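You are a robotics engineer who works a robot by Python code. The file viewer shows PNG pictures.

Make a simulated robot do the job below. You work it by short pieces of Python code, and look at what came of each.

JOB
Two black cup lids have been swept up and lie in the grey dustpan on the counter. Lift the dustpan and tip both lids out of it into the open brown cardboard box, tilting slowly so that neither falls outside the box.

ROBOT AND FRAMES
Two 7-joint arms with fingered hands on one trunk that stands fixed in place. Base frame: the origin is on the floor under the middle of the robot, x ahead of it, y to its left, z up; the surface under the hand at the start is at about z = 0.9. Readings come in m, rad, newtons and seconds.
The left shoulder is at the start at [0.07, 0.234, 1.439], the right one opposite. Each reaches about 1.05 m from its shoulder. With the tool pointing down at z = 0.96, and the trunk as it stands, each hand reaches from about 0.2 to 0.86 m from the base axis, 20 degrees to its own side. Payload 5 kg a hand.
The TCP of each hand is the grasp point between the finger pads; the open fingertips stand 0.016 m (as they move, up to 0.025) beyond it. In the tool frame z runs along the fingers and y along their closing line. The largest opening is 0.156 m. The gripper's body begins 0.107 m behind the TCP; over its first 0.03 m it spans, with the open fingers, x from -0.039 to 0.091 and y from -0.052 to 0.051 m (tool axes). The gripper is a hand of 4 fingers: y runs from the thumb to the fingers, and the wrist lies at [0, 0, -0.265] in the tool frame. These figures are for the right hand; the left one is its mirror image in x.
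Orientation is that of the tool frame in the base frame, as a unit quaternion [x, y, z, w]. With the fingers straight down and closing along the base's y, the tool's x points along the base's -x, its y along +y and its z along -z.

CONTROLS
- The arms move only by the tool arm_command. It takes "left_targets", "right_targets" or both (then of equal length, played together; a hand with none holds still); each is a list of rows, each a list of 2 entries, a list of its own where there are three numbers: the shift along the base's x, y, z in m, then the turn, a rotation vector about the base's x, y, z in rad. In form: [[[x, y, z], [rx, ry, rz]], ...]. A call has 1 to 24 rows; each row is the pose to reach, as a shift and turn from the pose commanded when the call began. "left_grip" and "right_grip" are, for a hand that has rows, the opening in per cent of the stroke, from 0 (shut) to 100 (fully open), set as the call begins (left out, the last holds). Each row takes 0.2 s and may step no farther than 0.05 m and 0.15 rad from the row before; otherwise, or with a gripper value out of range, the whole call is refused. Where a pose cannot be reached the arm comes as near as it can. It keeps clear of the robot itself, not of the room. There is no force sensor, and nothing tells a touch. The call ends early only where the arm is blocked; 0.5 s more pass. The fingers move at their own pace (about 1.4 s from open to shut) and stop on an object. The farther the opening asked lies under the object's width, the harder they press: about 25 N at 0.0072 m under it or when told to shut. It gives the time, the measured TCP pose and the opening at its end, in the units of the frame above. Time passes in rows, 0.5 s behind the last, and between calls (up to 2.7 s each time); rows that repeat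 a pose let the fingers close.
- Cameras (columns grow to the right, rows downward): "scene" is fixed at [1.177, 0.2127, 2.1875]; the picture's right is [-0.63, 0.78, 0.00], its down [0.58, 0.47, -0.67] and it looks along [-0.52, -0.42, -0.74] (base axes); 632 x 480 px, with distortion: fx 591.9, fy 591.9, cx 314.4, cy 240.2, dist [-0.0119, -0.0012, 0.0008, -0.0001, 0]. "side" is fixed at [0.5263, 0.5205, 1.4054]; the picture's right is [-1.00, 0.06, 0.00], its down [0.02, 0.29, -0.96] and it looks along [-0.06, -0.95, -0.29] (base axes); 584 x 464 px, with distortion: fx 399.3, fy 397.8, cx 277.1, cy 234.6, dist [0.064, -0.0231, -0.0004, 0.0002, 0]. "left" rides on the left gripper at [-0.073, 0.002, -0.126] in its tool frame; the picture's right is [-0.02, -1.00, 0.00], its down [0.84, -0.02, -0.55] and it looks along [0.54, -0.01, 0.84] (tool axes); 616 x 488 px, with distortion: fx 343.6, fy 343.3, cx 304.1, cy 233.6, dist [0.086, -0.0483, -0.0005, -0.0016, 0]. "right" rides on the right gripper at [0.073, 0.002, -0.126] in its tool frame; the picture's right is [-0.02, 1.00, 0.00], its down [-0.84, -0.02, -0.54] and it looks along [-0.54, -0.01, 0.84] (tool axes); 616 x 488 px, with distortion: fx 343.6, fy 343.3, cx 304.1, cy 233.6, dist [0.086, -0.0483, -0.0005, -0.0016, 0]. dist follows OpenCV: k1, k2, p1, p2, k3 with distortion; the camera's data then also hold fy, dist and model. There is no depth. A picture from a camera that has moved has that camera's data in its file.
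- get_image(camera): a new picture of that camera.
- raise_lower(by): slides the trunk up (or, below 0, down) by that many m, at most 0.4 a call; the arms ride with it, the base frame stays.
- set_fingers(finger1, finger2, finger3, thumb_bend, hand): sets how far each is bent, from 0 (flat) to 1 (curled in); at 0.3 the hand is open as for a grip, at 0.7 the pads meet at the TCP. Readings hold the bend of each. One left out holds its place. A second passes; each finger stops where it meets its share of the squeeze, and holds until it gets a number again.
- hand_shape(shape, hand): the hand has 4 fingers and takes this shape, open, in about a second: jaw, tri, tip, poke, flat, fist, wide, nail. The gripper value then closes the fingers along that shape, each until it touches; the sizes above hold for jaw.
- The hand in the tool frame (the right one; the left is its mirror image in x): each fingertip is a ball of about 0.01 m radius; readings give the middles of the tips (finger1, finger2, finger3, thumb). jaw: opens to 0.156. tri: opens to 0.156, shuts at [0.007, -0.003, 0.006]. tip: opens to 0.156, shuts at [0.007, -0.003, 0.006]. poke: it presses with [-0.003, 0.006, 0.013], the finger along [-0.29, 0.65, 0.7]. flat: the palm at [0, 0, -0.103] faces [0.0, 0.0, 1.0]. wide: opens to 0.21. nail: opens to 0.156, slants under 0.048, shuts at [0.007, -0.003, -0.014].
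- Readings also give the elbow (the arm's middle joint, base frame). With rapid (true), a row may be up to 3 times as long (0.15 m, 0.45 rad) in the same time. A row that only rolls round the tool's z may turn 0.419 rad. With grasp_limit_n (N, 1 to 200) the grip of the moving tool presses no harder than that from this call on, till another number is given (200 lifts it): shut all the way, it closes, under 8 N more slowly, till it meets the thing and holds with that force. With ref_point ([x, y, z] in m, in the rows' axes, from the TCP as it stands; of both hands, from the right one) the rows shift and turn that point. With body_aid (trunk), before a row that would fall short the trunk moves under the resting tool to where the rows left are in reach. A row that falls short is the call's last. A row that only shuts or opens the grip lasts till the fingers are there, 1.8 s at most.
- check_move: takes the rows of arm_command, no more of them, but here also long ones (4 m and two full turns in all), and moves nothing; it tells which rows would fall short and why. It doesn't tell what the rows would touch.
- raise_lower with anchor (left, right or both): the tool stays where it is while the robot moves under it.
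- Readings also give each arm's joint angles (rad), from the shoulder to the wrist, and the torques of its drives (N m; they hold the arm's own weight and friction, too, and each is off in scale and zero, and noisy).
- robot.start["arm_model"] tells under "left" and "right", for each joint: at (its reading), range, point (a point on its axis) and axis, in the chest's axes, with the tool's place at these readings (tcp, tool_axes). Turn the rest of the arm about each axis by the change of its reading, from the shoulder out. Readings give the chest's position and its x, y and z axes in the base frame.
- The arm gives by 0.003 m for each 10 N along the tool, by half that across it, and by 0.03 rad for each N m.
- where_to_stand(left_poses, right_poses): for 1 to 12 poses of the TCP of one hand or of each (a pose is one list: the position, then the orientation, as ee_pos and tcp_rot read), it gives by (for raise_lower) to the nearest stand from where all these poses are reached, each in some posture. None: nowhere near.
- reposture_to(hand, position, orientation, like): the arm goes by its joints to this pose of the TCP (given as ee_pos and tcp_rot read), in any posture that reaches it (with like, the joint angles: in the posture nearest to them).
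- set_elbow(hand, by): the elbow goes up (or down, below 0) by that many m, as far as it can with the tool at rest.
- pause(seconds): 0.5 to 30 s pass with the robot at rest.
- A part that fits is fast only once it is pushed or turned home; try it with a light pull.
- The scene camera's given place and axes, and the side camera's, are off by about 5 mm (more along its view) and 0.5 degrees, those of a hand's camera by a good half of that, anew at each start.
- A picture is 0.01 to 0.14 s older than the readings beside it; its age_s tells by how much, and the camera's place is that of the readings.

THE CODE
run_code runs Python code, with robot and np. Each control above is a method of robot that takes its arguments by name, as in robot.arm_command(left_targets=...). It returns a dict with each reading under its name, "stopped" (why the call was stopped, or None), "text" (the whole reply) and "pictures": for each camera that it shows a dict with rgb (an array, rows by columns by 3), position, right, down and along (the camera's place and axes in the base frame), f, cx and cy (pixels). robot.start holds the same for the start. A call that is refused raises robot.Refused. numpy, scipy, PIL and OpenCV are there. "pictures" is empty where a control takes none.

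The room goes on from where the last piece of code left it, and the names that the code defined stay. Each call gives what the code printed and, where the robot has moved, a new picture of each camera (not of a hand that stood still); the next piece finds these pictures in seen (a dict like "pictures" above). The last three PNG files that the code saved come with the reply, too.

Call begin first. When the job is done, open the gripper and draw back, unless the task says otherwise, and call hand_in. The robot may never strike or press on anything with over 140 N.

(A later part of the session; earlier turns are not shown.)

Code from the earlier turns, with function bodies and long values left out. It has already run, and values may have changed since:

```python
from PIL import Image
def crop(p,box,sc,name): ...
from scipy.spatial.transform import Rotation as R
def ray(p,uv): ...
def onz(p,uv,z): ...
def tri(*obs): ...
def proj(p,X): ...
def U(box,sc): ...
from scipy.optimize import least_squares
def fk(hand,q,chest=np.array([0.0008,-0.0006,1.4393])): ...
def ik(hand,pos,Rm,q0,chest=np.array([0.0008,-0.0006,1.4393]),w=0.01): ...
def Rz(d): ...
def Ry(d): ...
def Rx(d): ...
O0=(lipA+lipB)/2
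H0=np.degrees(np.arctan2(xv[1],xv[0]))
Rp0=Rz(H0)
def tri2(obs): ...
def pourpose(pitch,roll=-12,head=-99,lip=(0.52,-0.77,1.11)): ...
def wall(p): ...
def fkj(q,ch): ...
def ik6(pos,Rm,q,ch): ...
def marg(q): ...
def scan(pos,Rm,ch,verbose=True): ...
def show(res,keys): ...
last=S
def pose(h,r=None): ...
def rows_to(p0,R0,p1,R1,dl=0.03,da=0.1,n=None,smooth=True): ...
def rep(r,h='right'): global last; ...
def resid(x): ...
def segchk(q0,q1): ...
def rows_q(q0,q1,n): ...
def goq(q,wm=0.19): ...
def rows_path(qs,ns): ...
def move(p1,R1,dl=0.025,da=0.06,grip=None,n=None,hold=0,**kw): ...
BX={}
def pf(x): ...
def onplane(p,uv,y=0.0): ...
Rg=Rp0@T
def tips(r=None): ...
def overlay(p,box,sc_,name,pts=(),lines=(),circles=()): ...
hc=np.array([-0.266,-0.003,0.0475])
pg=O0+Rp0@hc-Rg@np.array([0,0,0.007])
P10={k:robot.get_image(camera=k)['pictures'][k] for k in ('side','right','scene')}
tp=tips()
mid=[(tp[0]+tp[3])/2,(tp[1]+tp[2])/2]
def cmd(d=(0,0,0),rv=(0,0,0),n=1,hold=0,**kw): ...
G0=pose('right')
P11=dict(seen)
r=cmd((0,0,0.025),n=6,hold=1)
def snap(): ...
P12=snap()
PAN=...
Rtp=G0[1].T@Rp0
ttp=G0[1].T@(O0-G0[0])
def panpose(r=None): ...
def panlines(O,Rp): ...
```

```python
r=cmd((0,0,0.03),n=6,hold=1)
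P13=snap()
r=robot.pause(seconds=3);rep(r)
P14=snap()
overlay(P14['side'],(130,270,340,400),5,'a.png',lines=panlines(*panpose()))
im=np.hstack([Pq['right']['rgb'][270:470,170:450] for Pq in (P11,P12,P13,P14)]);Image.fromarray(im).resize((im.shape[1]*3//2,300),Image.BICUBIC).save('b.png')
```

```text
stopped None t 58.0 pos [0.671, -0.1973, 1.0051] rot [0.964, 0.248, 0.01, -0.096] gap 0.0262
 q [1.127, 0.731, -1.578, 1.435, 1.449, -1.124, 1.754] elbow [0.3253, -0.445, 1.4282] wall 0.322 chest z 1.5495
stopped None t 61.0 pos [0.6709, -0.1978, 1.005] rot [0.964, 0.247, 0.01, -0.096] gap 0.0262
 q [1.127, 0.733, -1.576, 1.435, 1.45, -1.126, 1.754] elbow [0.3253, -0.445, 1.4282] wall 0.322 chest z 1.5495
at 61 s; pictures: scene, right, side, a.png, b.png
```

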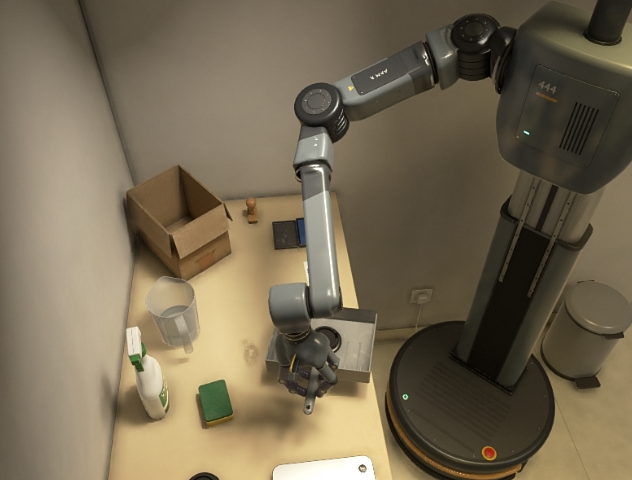

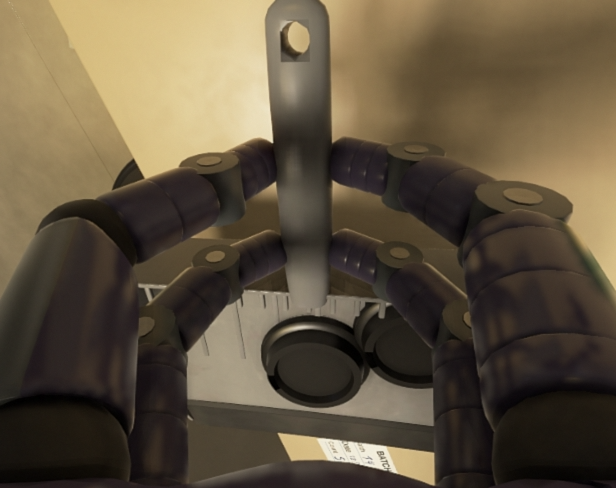

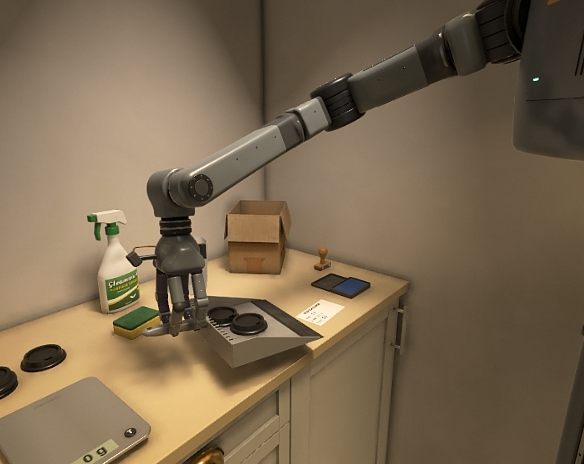

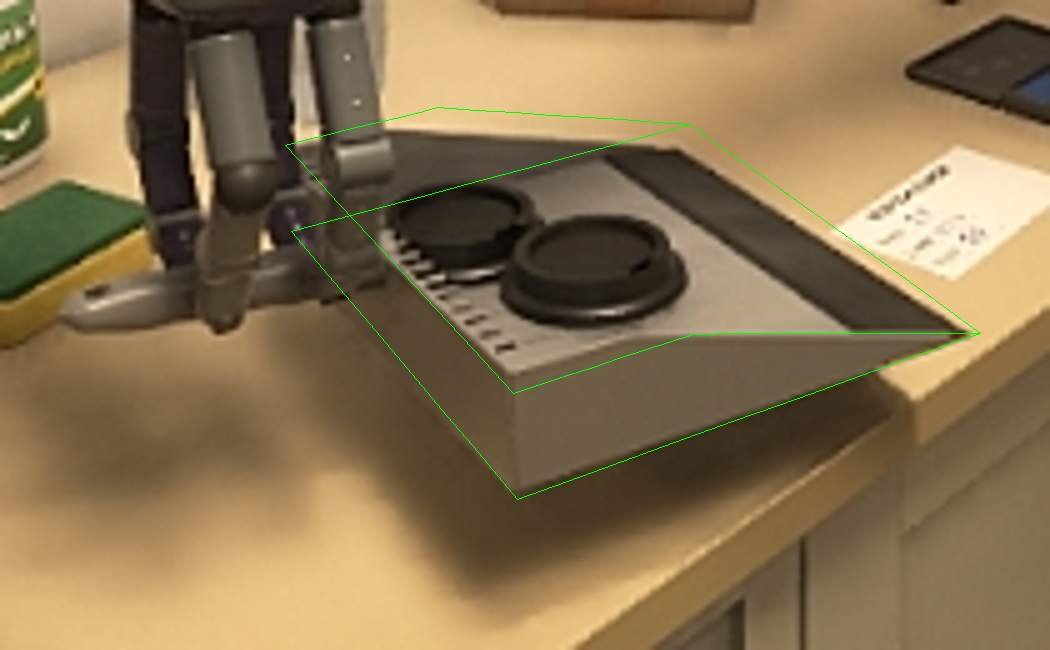

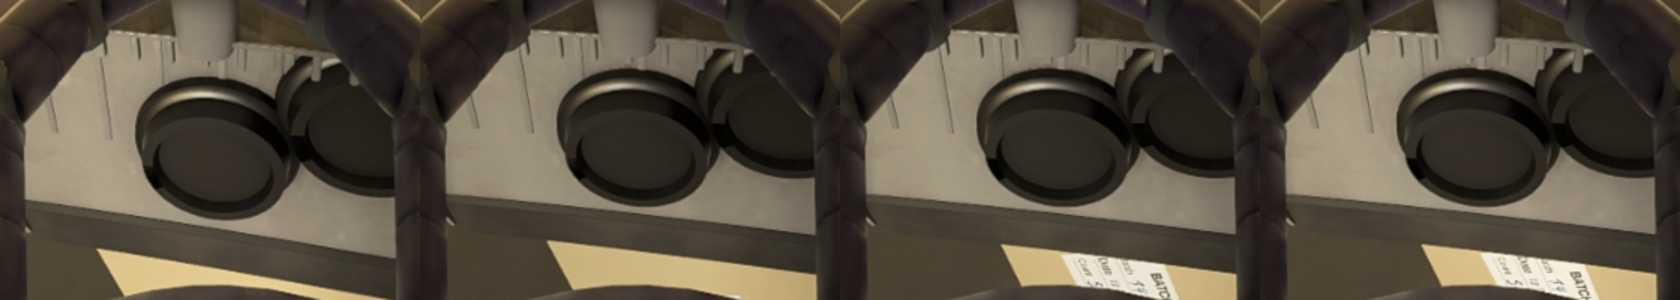

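```python
ua=U((130,280),5);ub=U((130,270),5)
mp=np.array([(0,.119,0),(0,-.122,0),(-.215,-.122,.044),(-.215,-.122,0)])
base=np.array([ua(686,164),ua(968,393),ua(516,466),ua(523,570)])-proj(P11['side'],mp@Rp0.T+O0)
obs=np.array([ub(678,149),ub(968,335),ub(514,373),ub(517,488)])-base
Oc,Rc=panpose()
def f(x):
    Rd=R.from_rotvec(x[:3]).as_matrix()
    return np.r_[(proj(P14['side'],((mp-hc)@Rd.T+hc+x[3:])@Rc.T+Oc)-obs).ravel(),x[3:]*300]
s=least_squares(f,np.zeros(6));print(np.degrees(s.x[:3]),s.x[3:],s.fun)
Rd=R.from_rotvec(s.x[:3]).as_matrix()
ttp=ttp+Rtp@(hc-Rd@hc+s.x[3:]);Rtp=Rtp@Rd
def tool_for(O,Rp):
    Rm=Rp@Rtp.T;return O-Rm@ttp,Rm
def pan_at(hpos,head,pitch,roll):
    Rp=Rz(head)@Ry(pitch)@Rx(roll);return np.array(hpos)-Rp@hc,Rp
def info():
    O,Rp=panpose();print(' pan O',O,'head,pitch,roll',R.from_matrix(Rp).as_euler('ZYX',degrees=True),'lip L/R',O+Rp@[0,.12,0],O+Rp@[0,-.12,0])
info()
r=move(*tool_for(*pan_at((0.675,-0.22,1.08),H0,-5,0)),dl=0.008,da=0.02);info()
r=move(*tool_for(*pan_at((0.685,-0.30,1.20),-145,-5,0)),dl=0.012,da=0.02);info()
```

```text
[-2.7693  1.8494  0.8949] [-0.0002  0.0003  0.0003] [-0.0791  0.0123  0.1073  0.0882 -0.3521  0.2502  0.3797 -0.2779 -0.0703
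  0.099   0.0997]
 pan O [ 0.44   -0.3252  0.9449] head,pitch,roll [-150.8323    1.8386   -3.1224] lip L/R [ 0.4986 -0.4297  0.9384] [ 0.3814 -0.2207  0.9515]
stopped None t 63.7 pos [0.674, -0.2217, 1.0848] rot [0.969, 0.239, -0.042, -0.054] gap 0.0262
 q [1.257, 0.749, -1.567, 1.47, 1.499, -1.361, 1.805] elbow [0.3363, -0.4497, 1.4573] wall 0.326 chest z 1.5473
 wrist [ 0.7032 -0.245   1.349 ] 0.411
 pan O [ 0.4384 -0.3517  1.0576] head,pitch,roll [-151.4276   -5.2114    0.026 ] lip L/R [ 0.4958 -0.4571  1.0576] [ 0.381  -0.2464  1.0575]
stopped None t 66.4 pos [0.6848, -0.3017, 1.2042] rot [0.955, 0.29, -0.039, -0.053] gap 0.0262
 q [1.391, 0.887, -1.496, 1.51, 1.587, -1.541, 1.597] elbow [0.3157, -0.4826, 1.5087] wall 0.289 chest z 1.55
 wrist [ 0.7147 -0.321   1.4662] 0.35
 pan O [ 0.4645 -0.4556  1.1738] head,pitch,roll [-145.4008   -4.5344    0.0867] lip L/R [ 0.5326 -0.5544  1.174 ] [ 0.3963 -0.3568  1.1736]
at 66 s; pictures: scene, right, side
```

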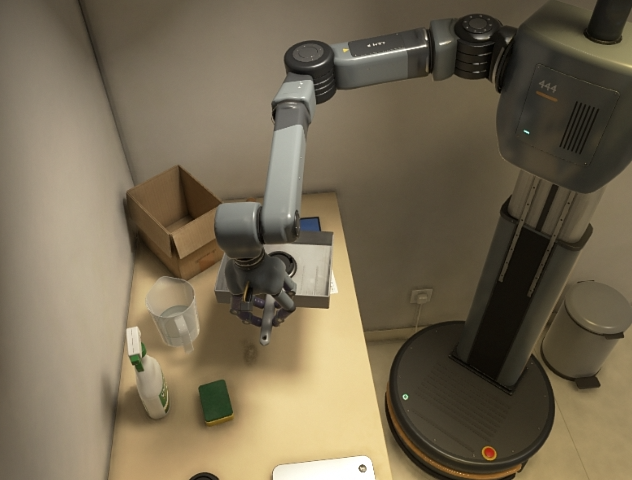

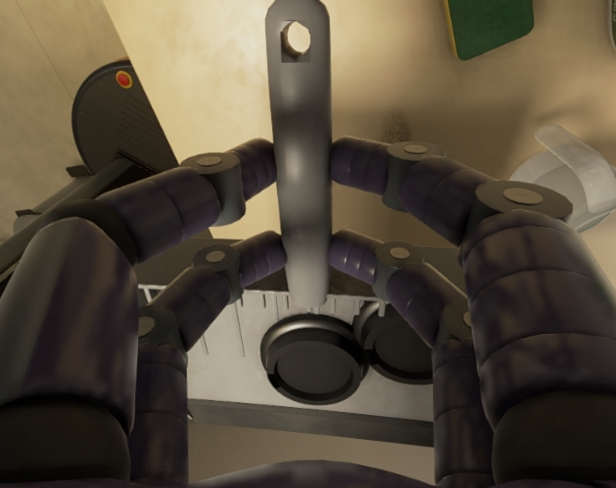

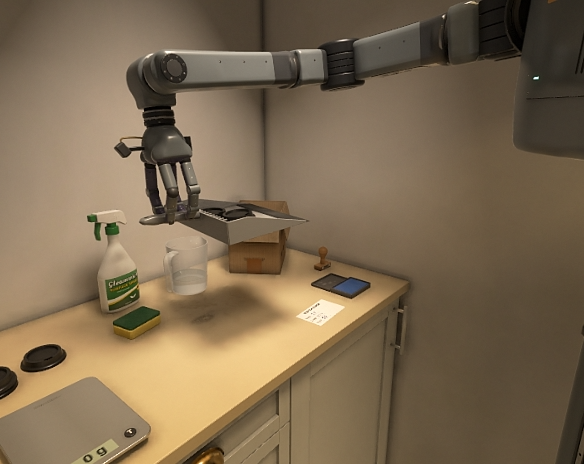

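```python
BC=np.array([0.5075,-0.807,1.10])
HD=-125;dd=np.array([np.cos(np.radians(HD)),np.sin(np.radians(HD)),0])
def pp(pitch,roll,z,back=0.04,ye=0.056):
    Rp=Rz(HD)@Ry(pitch)@Rx(roll);E=BC-back*dd;E[2]=z
    return E-Rp@np.array([0,ye,0]),Rp
for pitch in (0,20,30,40,48):
    p_,R_=tool_for(*pp(pitch,-8,1.125));print(pitch,p_);show(scan(p_,R_,np.array(last['chest position']),False),[-1.5,-1])
r=move(*tool_for(*pp(-4,0,1.175)),dl=0.012,da=0.03);info()
P15=snap()
boxl=[[BX[k]*[1,1,0]+[0,0,1.1] for k in ('n+','n-','f-','f+','n+')]]
overlay(P15['side'],(150,150,330,290),6,'a.png',lines=panlines(*panpose())+boxl)
overlay(P15['scene'],(100,130,290,300),5,'b.png',lines=panlines(*panpose())+boxl)
```

```text
0 [ 0.642  -0.5282  1.1841]
     [ 1.37  1.06 -1.5   1.17  1.72 -1.61  0.72] elb [ 0.27 -0.52  1.51] wr [ 0.69 -0.58  1.44] walls 0.23 0.18 
     [ 1.05  1.   -1.    1.17  1.48 -1.75  0.73] elb [ 0.26 -0.51  1.46] wr [ 0.69 -0.58  1.44] walls 0.23 0.18 
20 [ 0.6212 -0.5579  1.2713]
     [ 1.5   1.27 -1.5   1.21  2.01 -1.6   0.52] elb [ 0.21 -0.56  1.54] wr [ 0.62 -0.68  1.51] walls 0.16 0.16 
     [ 1.13  1.24 -1.    1.22  1.86 -1.69  0.56] elb [ 0.21 -0.56  1.51] wr [ 0.62 -0.68  1.51] walls 0.16 0.16 
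30 [ 0.6046 -0.5815  1.3089]
     [ 1.54  1.34 -1.5   1.16  2.16 -1.63  0.4 ] elb [ 0.18 -0.57  1.55] wr [ 0.58 -0.73  1.53] walls 0.13 0.15 
     [ 1.16  1.32 -1.    1.17  2.03 -1.69  0.44] elb [ 0.18 -0.57  1.52] wr [ 0.58 -0.73  1.52] walls 0.13 0.15 
40 [ 0.5846 -0.6102  1.3409]
     [ 1.57  1.38 -1.5   1.04  2.31 -1.69  0.26] elb [ 0.17 -0.57  1.55] wr [ 0.54 -0.79  1.53] walls 0.12 0.14 
     [ 1.18  1.37 -1.    1.06  2.19 -1.74  0.31] elb [ 0.17 -0.57  1.53] wr [ 0.54 -0.79  1.53] walls 0.12 0.14 
48 [ 0.5664 -0.6361  1.3618]
     [ 1.58  1.38 -1.5   0.9   2.43 -1.78  0.15] elb [ 0.17 -0.57  1.55] wr [ 0.51 -0.84  1.53] walls 0.12 0.13 
     [ 1.21  1.37 -1.    0.92  2.3  -1.82  0.2 ] elb [ 0.17 -0.57  1.53] wr [ 0.51 -0.84  1.53] walls 0.12 0.13 
stopped None t 70.7 pos [0.6406, -0.5206, 1.2086] rot [0.887, 0.457, -0.045, -0.05] gap 0.0262
 q [1.382, 1.15, -1.487, 1.405, 1.585, -1.58, 0.869] elbow [0.2402, -0.5408, 1.5201] wall 0.194 chest z 1.5497
 wrist [ 0.6724 -0.5327  1.4708] 0.23
 pan O [ 0.4889 -0.7421  1.1756] head,pitch,roll [-124.684    -3.9797   -0.2526] lip L/R [ 0.5875 -0.8104  1.1751] [ 0.3902 -0.6738  1.1761]
at 71 s; pictures: scene, right, side, a.png, b.png
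```

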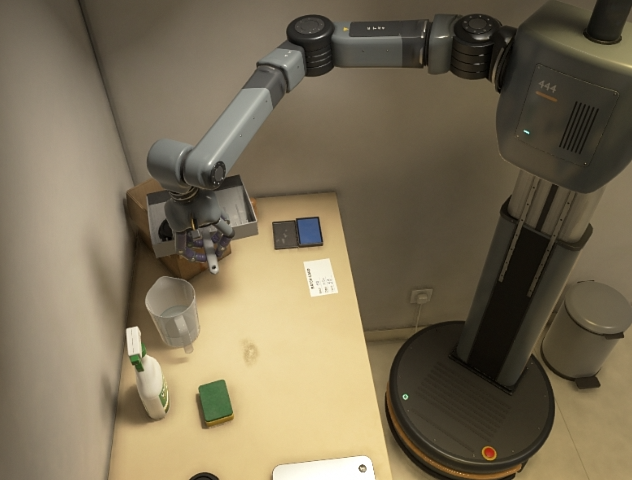

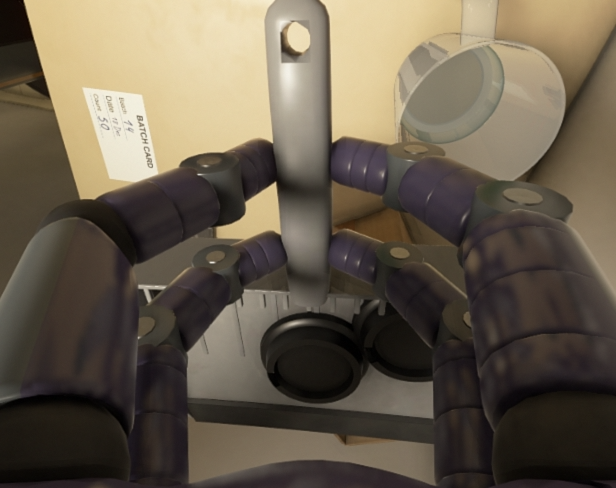

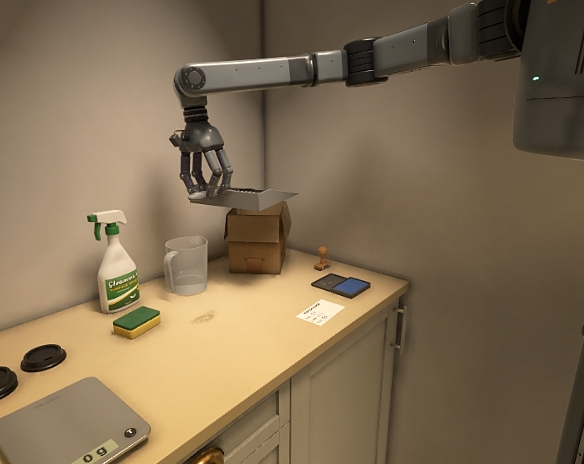

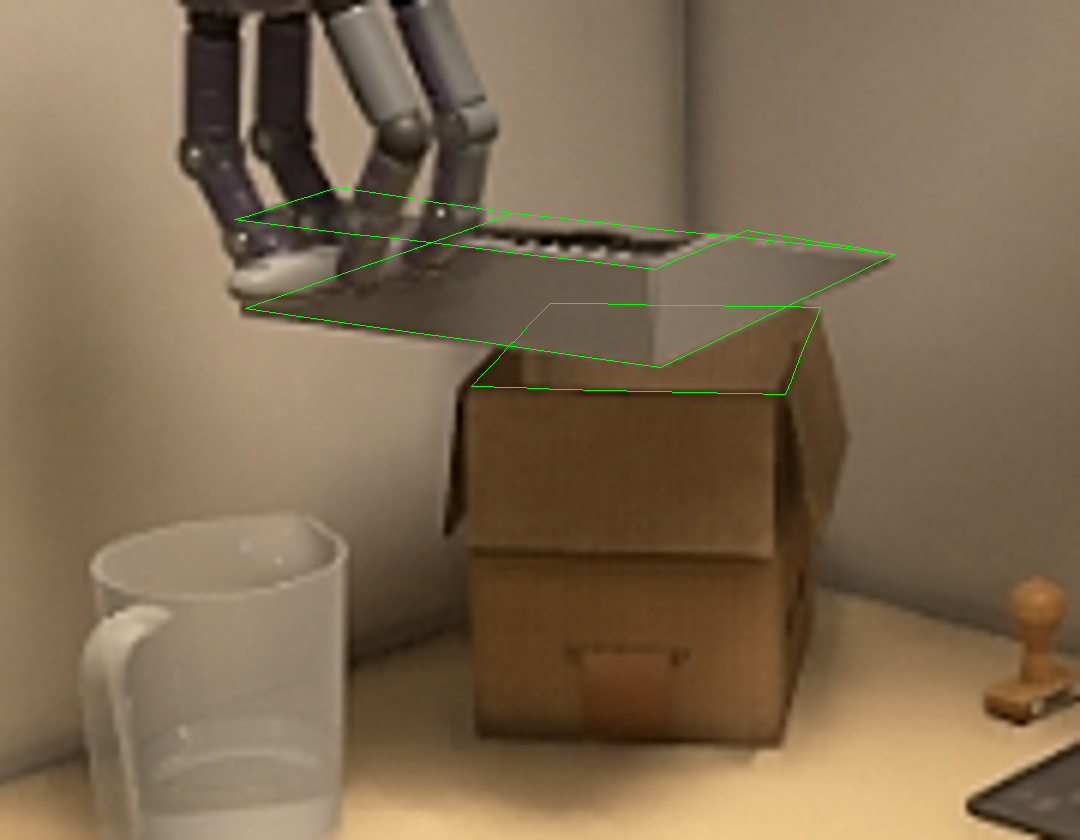

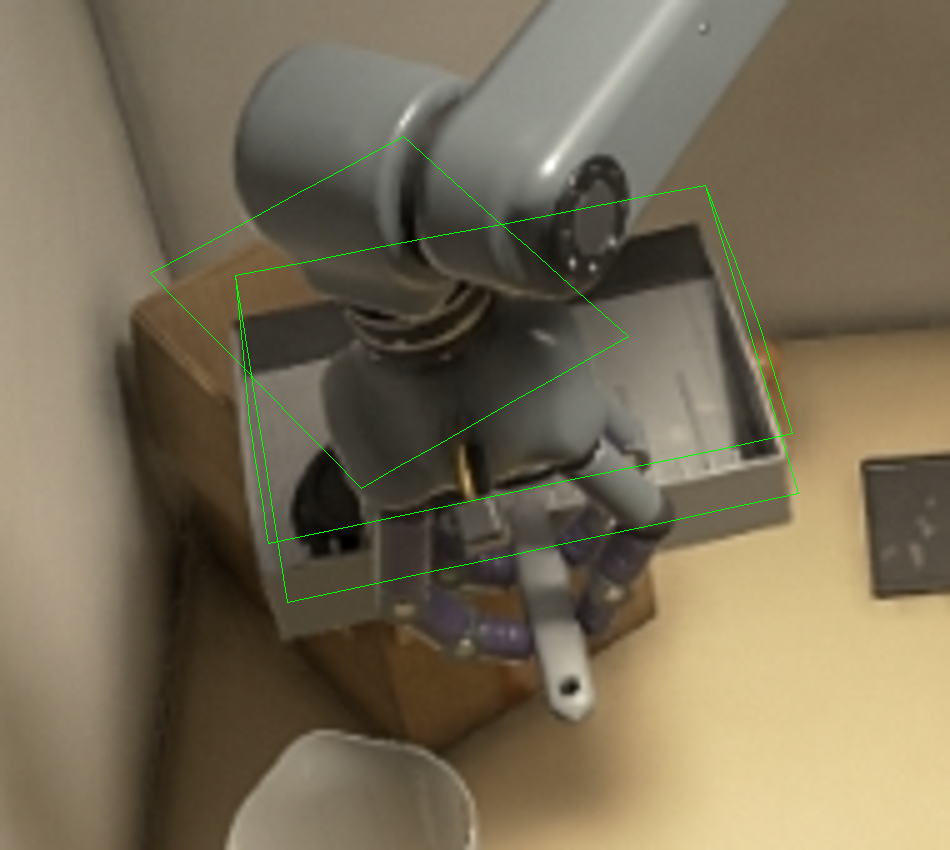

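```python
st=[-4,0,1.175,0.04,0.056]
def tilt(new,n):
    global st
    p0,R0=tool_for(*pp(*st));rows=[]
    for s in np.arange(1,n+1)/n:
        p1,R1=tool_for(*pp(*(np.array(st)+(np.array(new)-st)*s)))
        rows.append([(p1-p0).tolist(),R.from_matrix(R1@R0.T).as_rotvec().tolist()])
    r=robot.arm_command(right_targets=rows);rep(r);st=list(new);info()
    J=fkj(np.array(r['right_joint angles']),np.array(r['chest position']))[2];print(' wrist wall',round(wall(J[5]),3))
    return r
def look():
    Pn=snap()
    overlay(Pn['side'],(170,130,330,280),6,'a.png',lines=panlines(*panpose())+boxl)
    crop(Pn['right'],(130,260,490,488),3,'b.png')
    crop(Pn['scene'],(100,120,290,290),5,'c.png')
    return Pn
r=tilt([6,-6,1.14,0.04,0.056],14)
r=tilt([12,-8,1.132,0.04,0.056],14)
P16=look()
```

```text
stopped None t 74.5 pos [0.6385, -0.5318, 1.2256] rot [0.878, 0.459, 0.005, -0.132] gap 0.0262
 q [1.37, 1.155, -1.414, 1.271, 1.754, -1.607, 0.716] elbow [0.239, -0.5442, 1.5206] wall 0.191 chest z 1.5497
 pan O [ 0.4874 -0.7426  1.1488] head,pitch,roll [-124.7957    5.5274   -5.916 ] lip L/R [ 0.5861 -0.8097  1.1365] [ 0.3887 -0.6754  1.1611]
 wrist wall 0.19
stopped None t 77.7 pos [0.6355, -0.5417, 1.2462] rot [0.868, 0.463, 0.045, -0.172] gap 0.0262
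 q [1.365, 1.183, -1.363, 1.218, 1.843, -1.632, 0.628] elbow [0.2306, -0.547, 1.527] wall 0.183 chest z 1.5497
 pan O [ 0.4888 -0.7434  1.1416] head,pitch,roll [-124.7465   11.826    -7.8881] lip L/R [ 0.5884 -0.8084  1.1255] [ 0.3892 -0.6784  1.1577]
 wrist wall 0.172
at 78 s; pictures: scene, right, side, a.png, b.png, c.png
```

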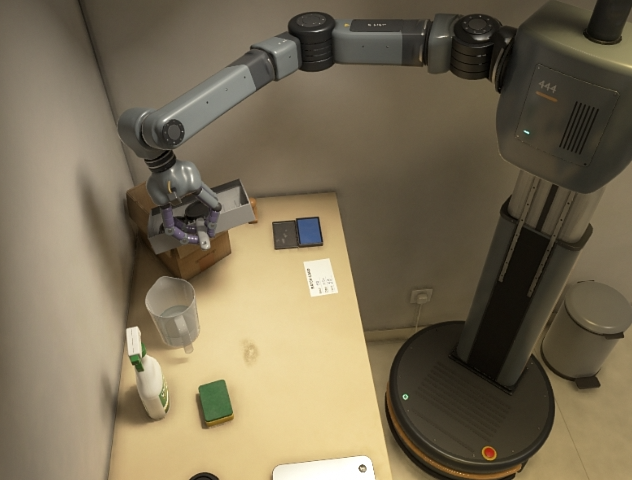

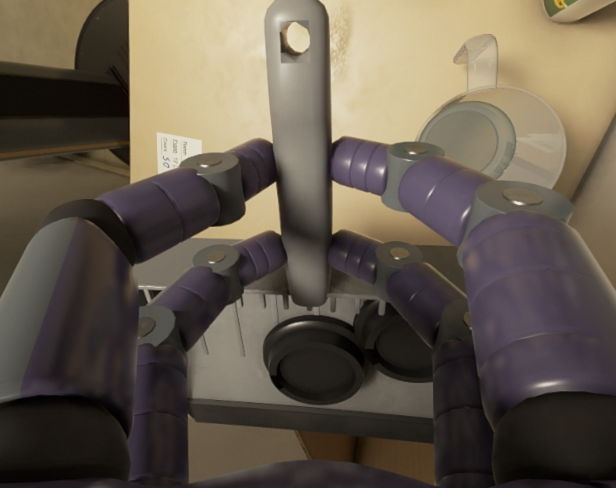

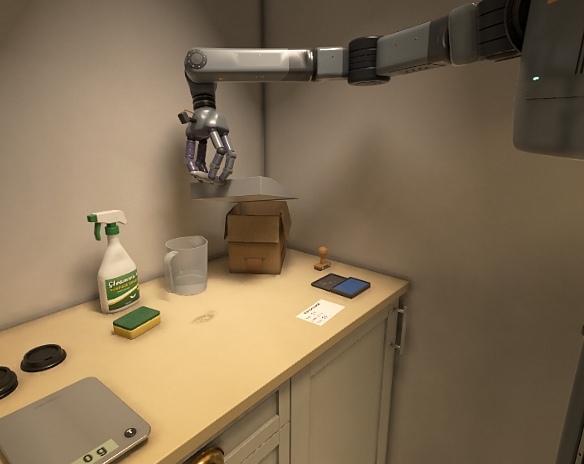

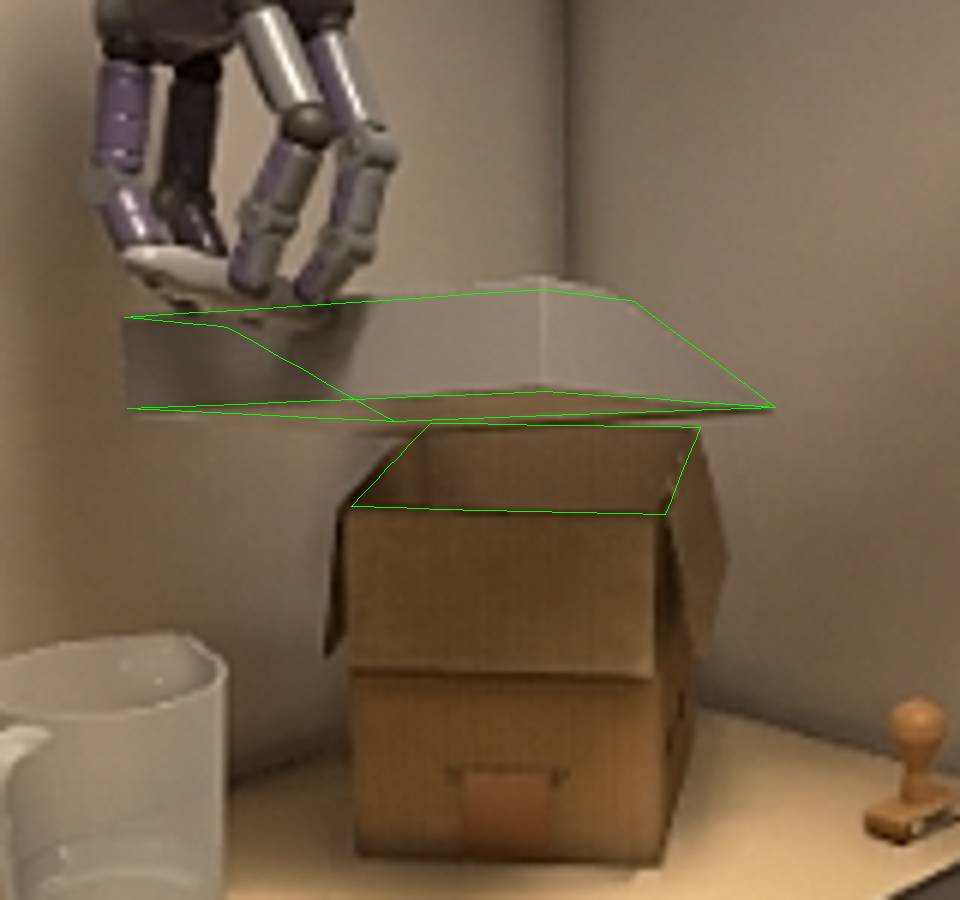

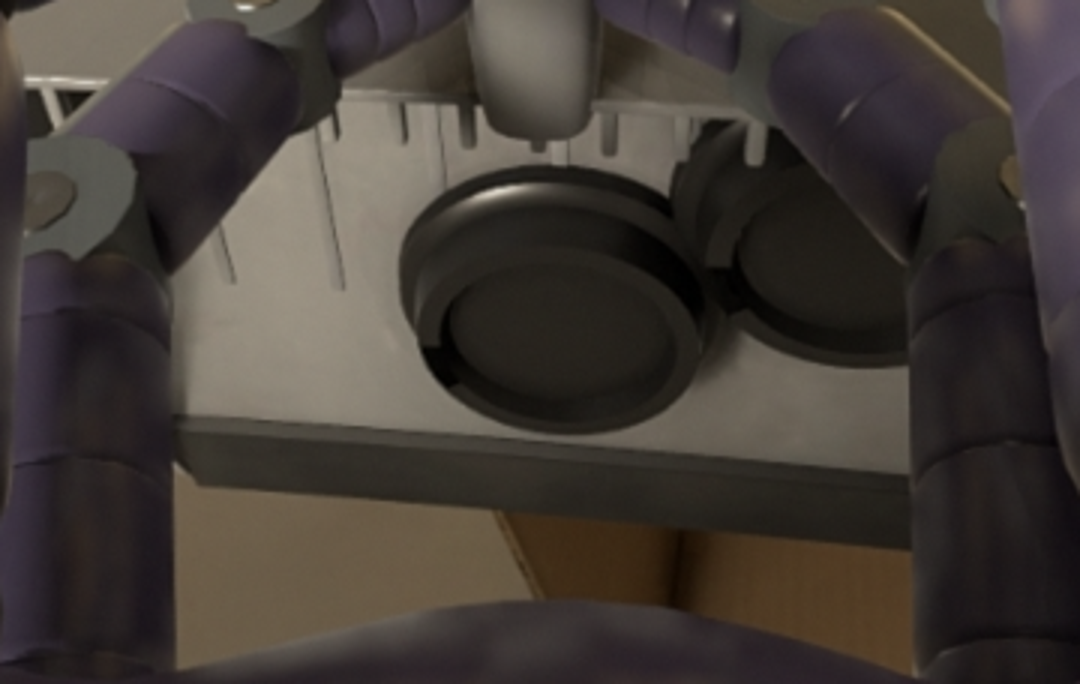

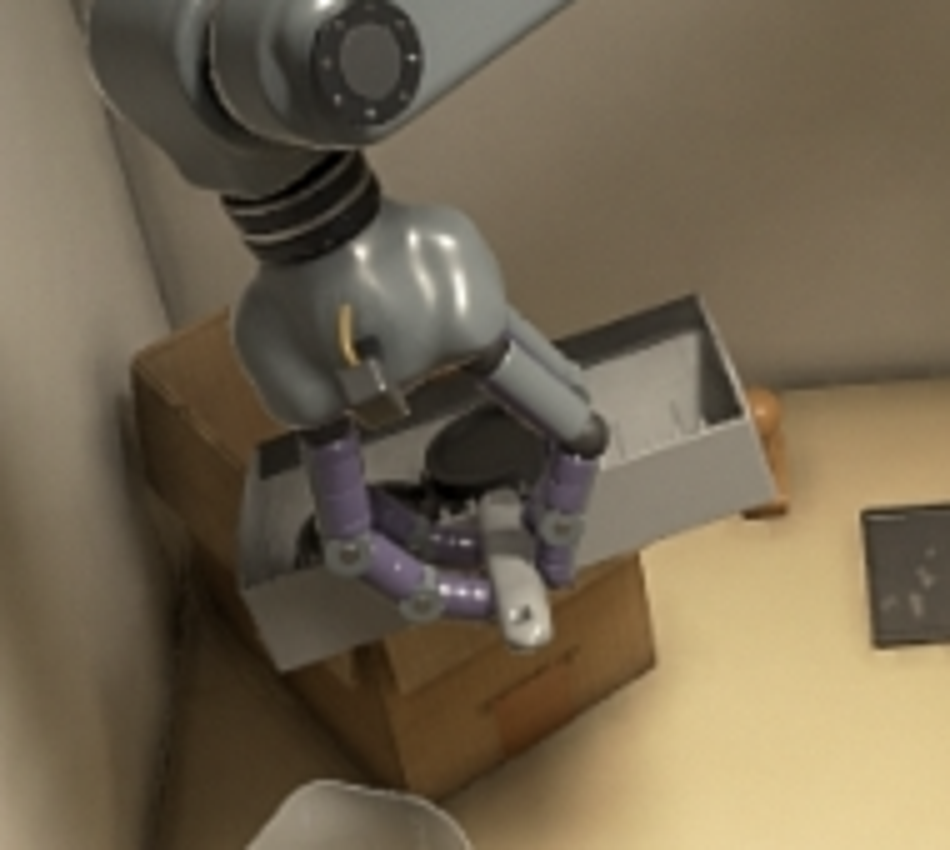

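```python
r=tilt([18,-8,1.132,0.04,0.056],22)
P17=look()
```

```text
stopped None t 82.4 pos [0.6268, -0.5524, 1.27] rot [0.859, 0.464, 0.09, -0.199] gap 0.0261
 q [1.361, 1.234, -1.312, 1.208, 1.922, -1.642, 0.565] elbow [0.2138, -0.5565, 1.5256] wall 0.164 chest z 1.5497
 pan O [ 0.4859 -0.7429  1.1396] head,pitch,roll [-125.0371   17.9092   -8.3536] lip L/R [ 0.5862 -0.8067  1.123 ] [ 0.3856 -0.6791  1.1562]
 wrist wall 0.163
at 83 s; pictures: scene, right, side, a.png, b.png, c.png
```

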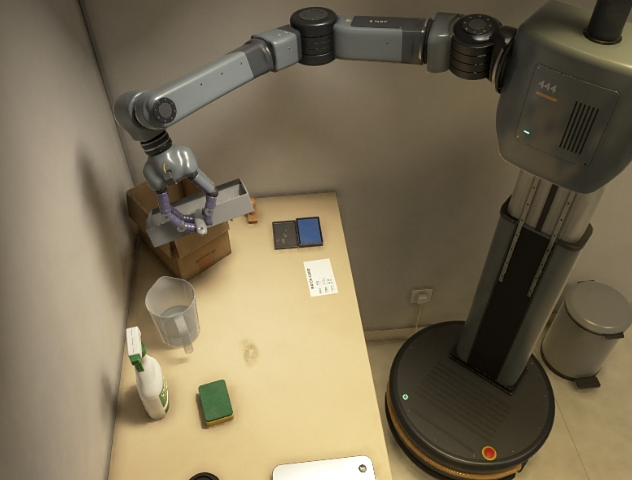

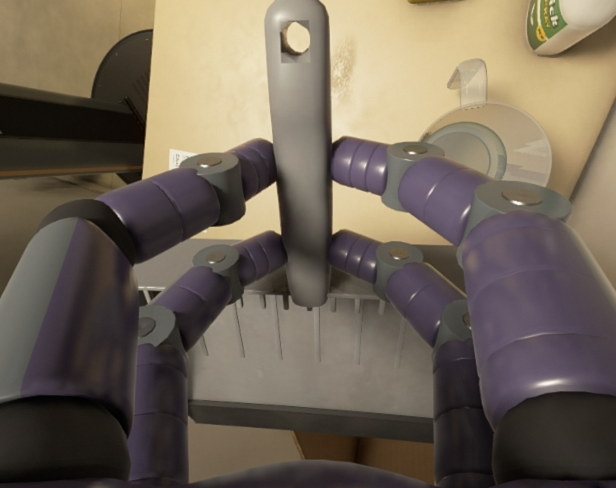

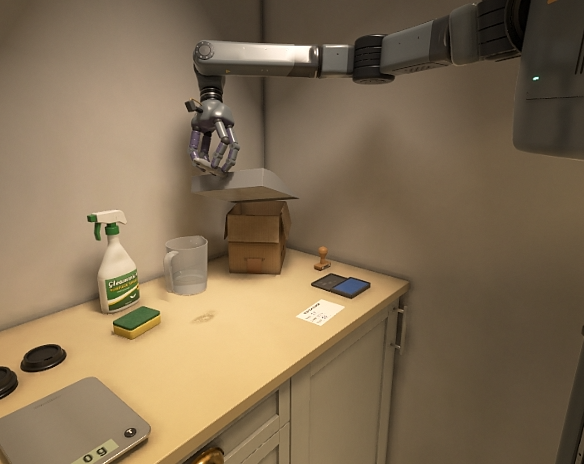

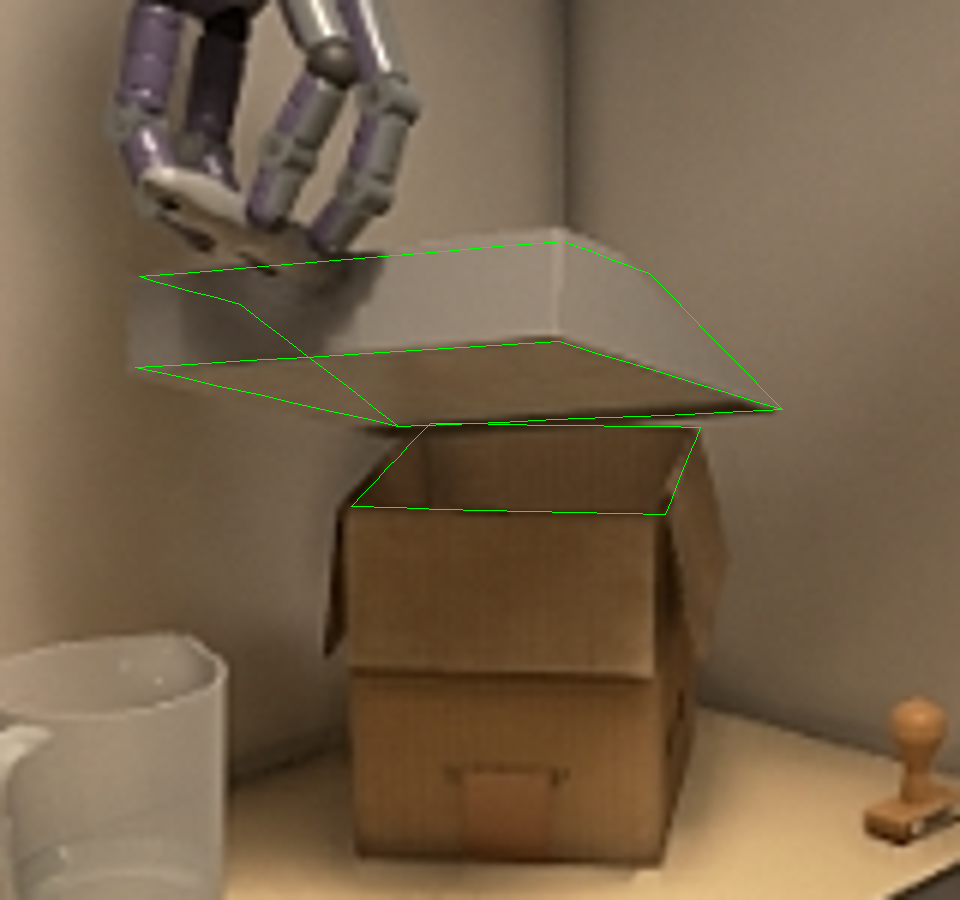

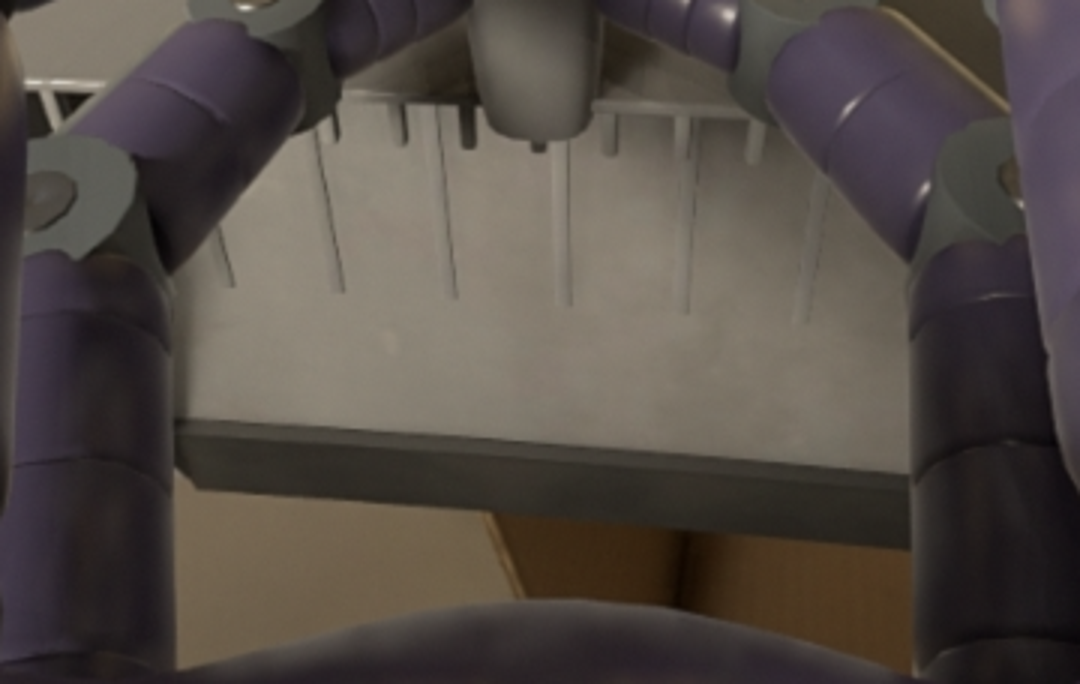

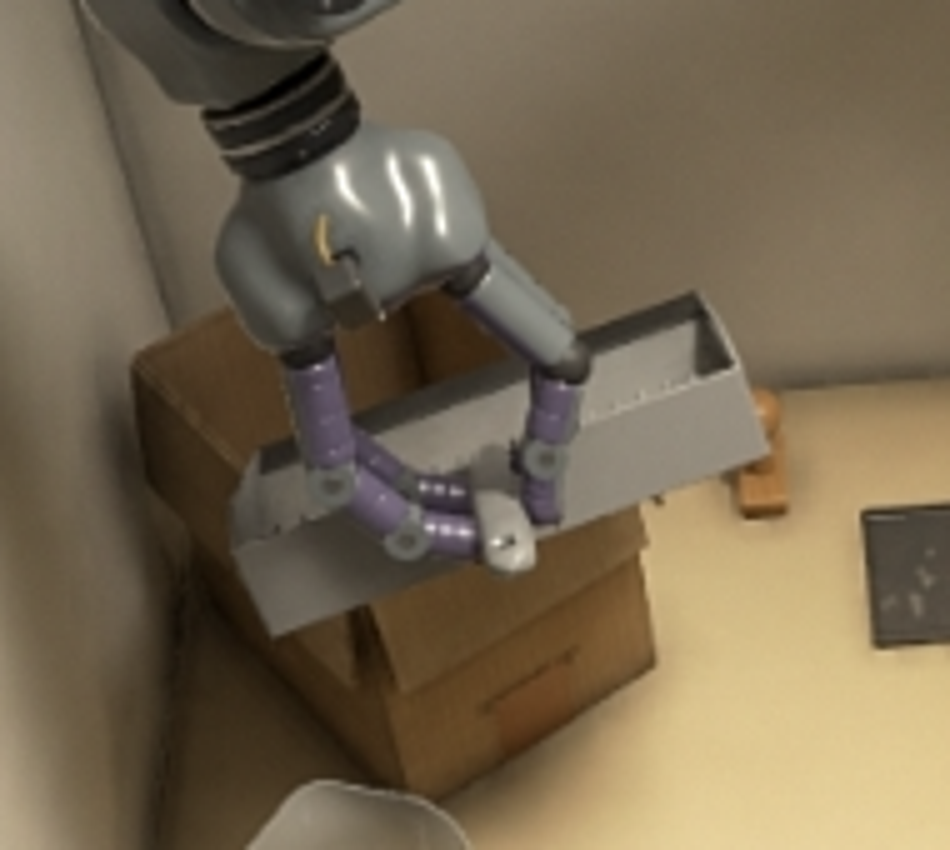

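```python
r=tilt([0,0,1.18,0.04,0.056],12)
r=move(*tool_for(*pan_at((0.685,-0.30,1.20),-145,0,0)),dl=0.02,da=0.04);info()
Oput=O0+np.array([0.006,-0.006,0])
r=move(*tool_for(Oput+[0,0,0.03],Rp0),dl=0.015,da=0.03);info()
P18=snap()
overlay(P18['side'],(130,270,340,400),5,'a.png',lines=panlines(*panpose()))
crop(P18['scene'],(100,140,290,300),5,'c.png')
```

```text
stopped None t 85.8 pos [0.64, -0.5217, 1.2308] rot [0.886, 0.458, -0.016, -0.063] gap 0.0258
 q [1.381, 1.197, -1.435, 1.433, 1.623, -1.581, 0.845] elbow [0.2269, -0.5488, 1.5264] wall 0.179 chest z 1.55
 pan O [ 0.4896 -0.7409  1.1808] head,pitch,roll [-124.7723   -0.3427   -0.013 ] lip L/R [ 0.5882 -0.8093  1.1808] [ 0.3911 -0.6725  1.1809]
 wrist wall 0.227
stopped None t 89.1 pos [0.6819, -0.3034, 1.2054] rot [0.953, 0.295, -0.001, -0.065] gap 0.0257
 q [1.388, 0.967, -1.491, 1.599, 1.59, -1.461, 1.592] elbow [0.2914, -0.5047, 1.5092] wall 0.256 chest z 1.5477
 wrist [ 0.6928 -0.3356  1.4688] 0.355
 pan O [ 0.4652 -0.4567  1.1536] head,pitch,roll [-145.0718    0.0618    0.0982] lip L/R [ 0.5339 -0.5551  1.1538] [ 0.3965 -0.3583  1.1533]
stopped None t 93.0 pos [0.678, -0.203, 0.9812] rot [0.968, 0.24, 0.003, -0.067] gap 0.0257
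 q [1.133, 0.679, -1.625, 1.365, 1.415, -1.117, 1.785] elbow [0.3365, -0.4283, 1.4186] wall 0.342 chest z 1.5464
 wrist [ 0.6866 -0.2374  1.2451] 0.429
 pan O [ 0.4452 -0.3303  0.9289] head,pitch,roll [-151.6238    0.1525   -0.1228] lip L/R [ 0.5022 -0.4359  0.9287] [ 0.3881 -0.2248  0.9292]
at 93 s; pictures: scene, right, side, a.png, c.png
```

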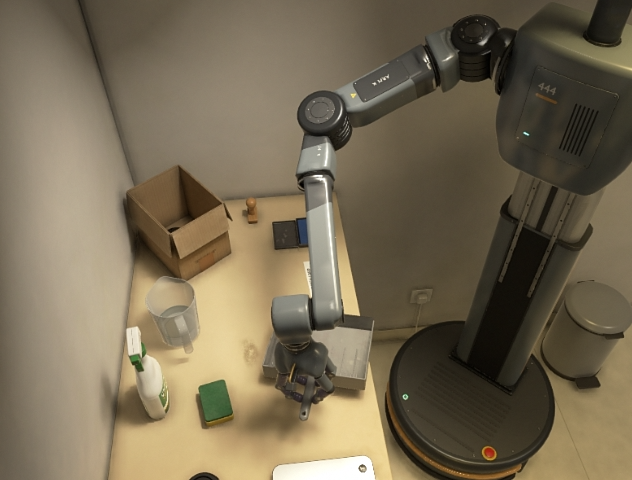

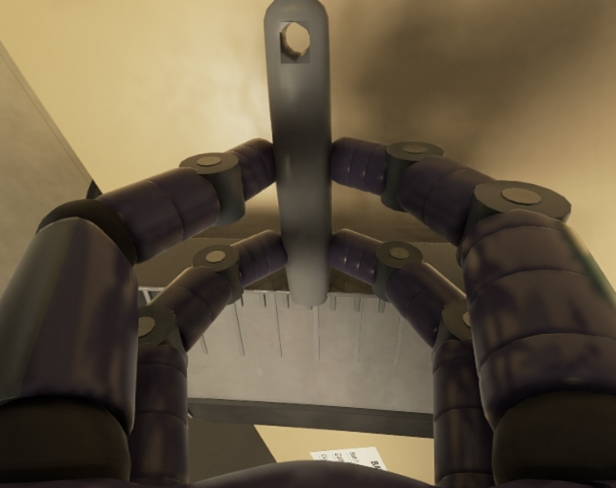

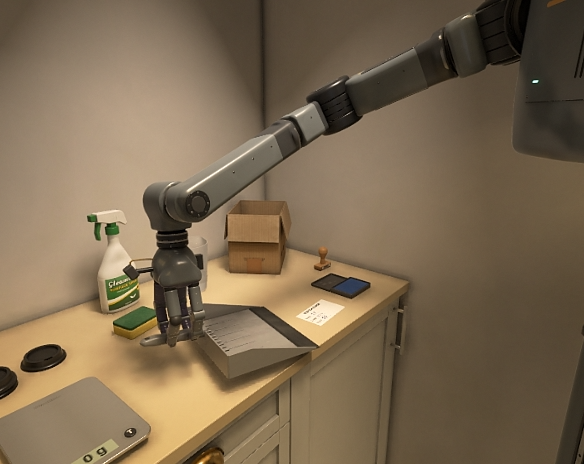

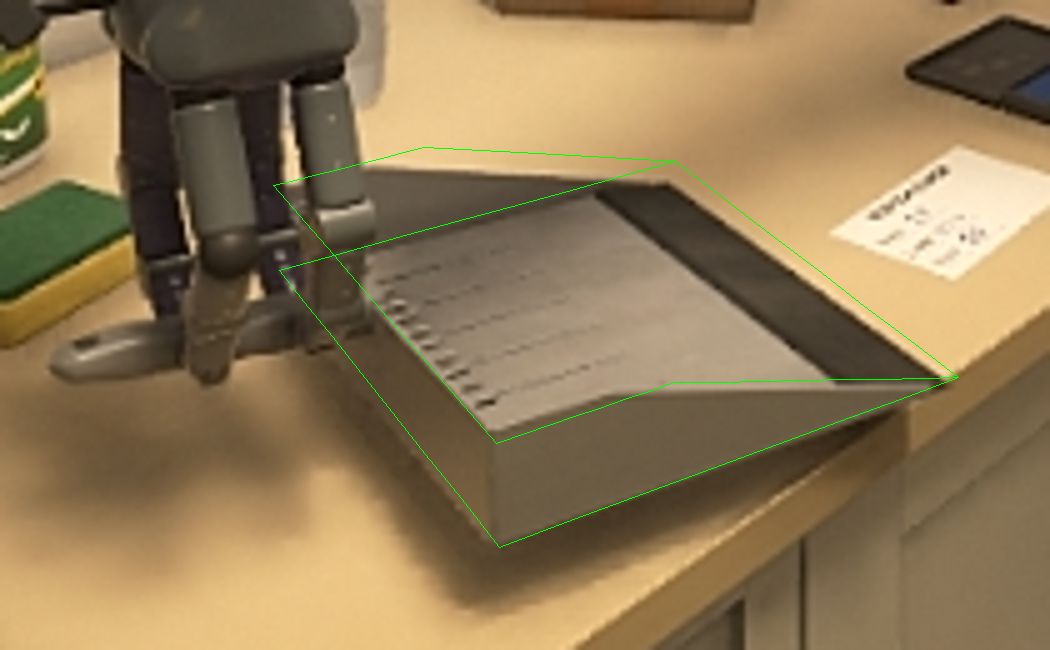

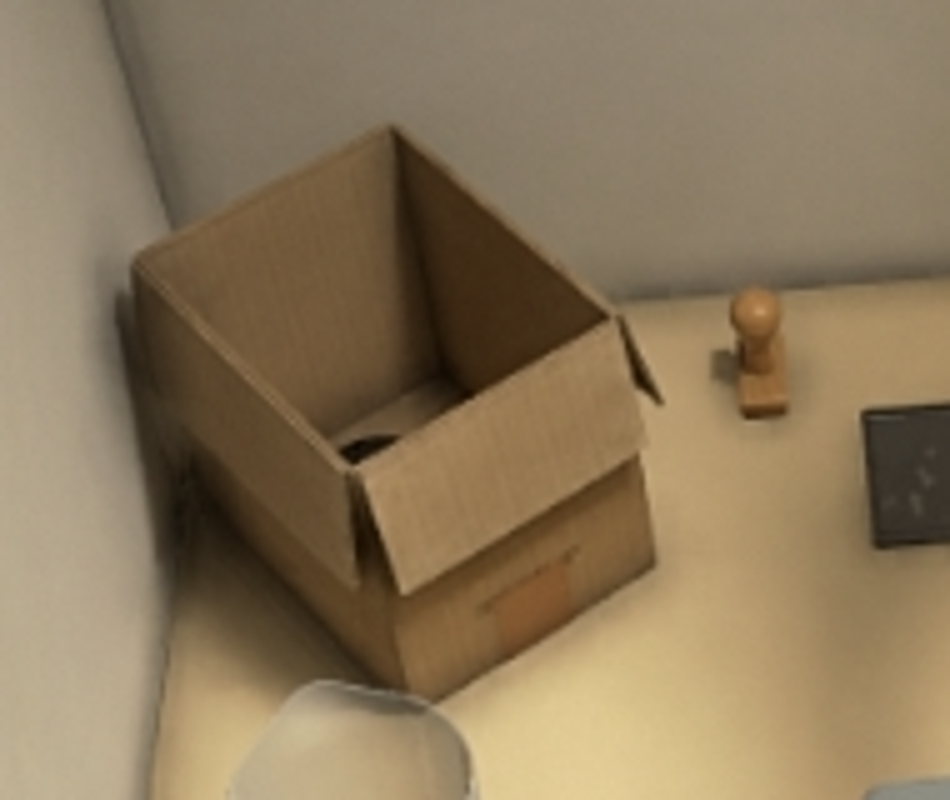

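```python
hput=Oput+Rp0@hc
r=move(*tool_for(*pan_at(hput+[0,0,0.012],H0,-1.7,2.0)),n=6);info()
r=cmd((0,0,-0.012),n=6,hold=1);info()
P19=snap()
overlay(P19['side'],(130,280,340,410),5,'a.png',lines=panlines(Oput,Rp0))
```

```text
stopped None t 94.7 pos [0.6742, -0.2034, 0.9631] rot [0.969, 0.241, -0.009, -0.047] gap 0.0257
 q [1.119, 0.637, -1.644, 1.318, 1.384, -1.126, 1.801] elbow [0.3431, -0.4157, 1.4102] wall 0.355 chest z 1.5463
 wrist [ 0.6876 -0.227   1.2279] 0.435
 pan O [ 0.4411 -0.3336  0.9197] head,pitch,roll [-151.4812   -1.7474    1.7582] lip L/R [ 0.4985 -0.4389  0.9234] [ 0.3837 -0.2282  0.916 ]
stopped None t 96.4 pos [0.6739, -0.2033, 0.9518] rot [0.97, 0.24, -0.008, -0.047] gap 0.0257
 q [1.101, 0.621, -1.644, 1.292, 1.379, -1.112, 1.791] elbow [0.3424, -0.4129, 1.4054] wall 0.357 chest z 1.5463
 pan O [ 0.4406 -0.3329  0.9079] head,pitch,roll [-151.6261   -1.6435    1.7903] lip L/R [ 0.4977 -0.4383  0.9117] [ 0.3835 -0.2274  0.9042]
at 96 s; pictures: scene, right, side, a.png
```

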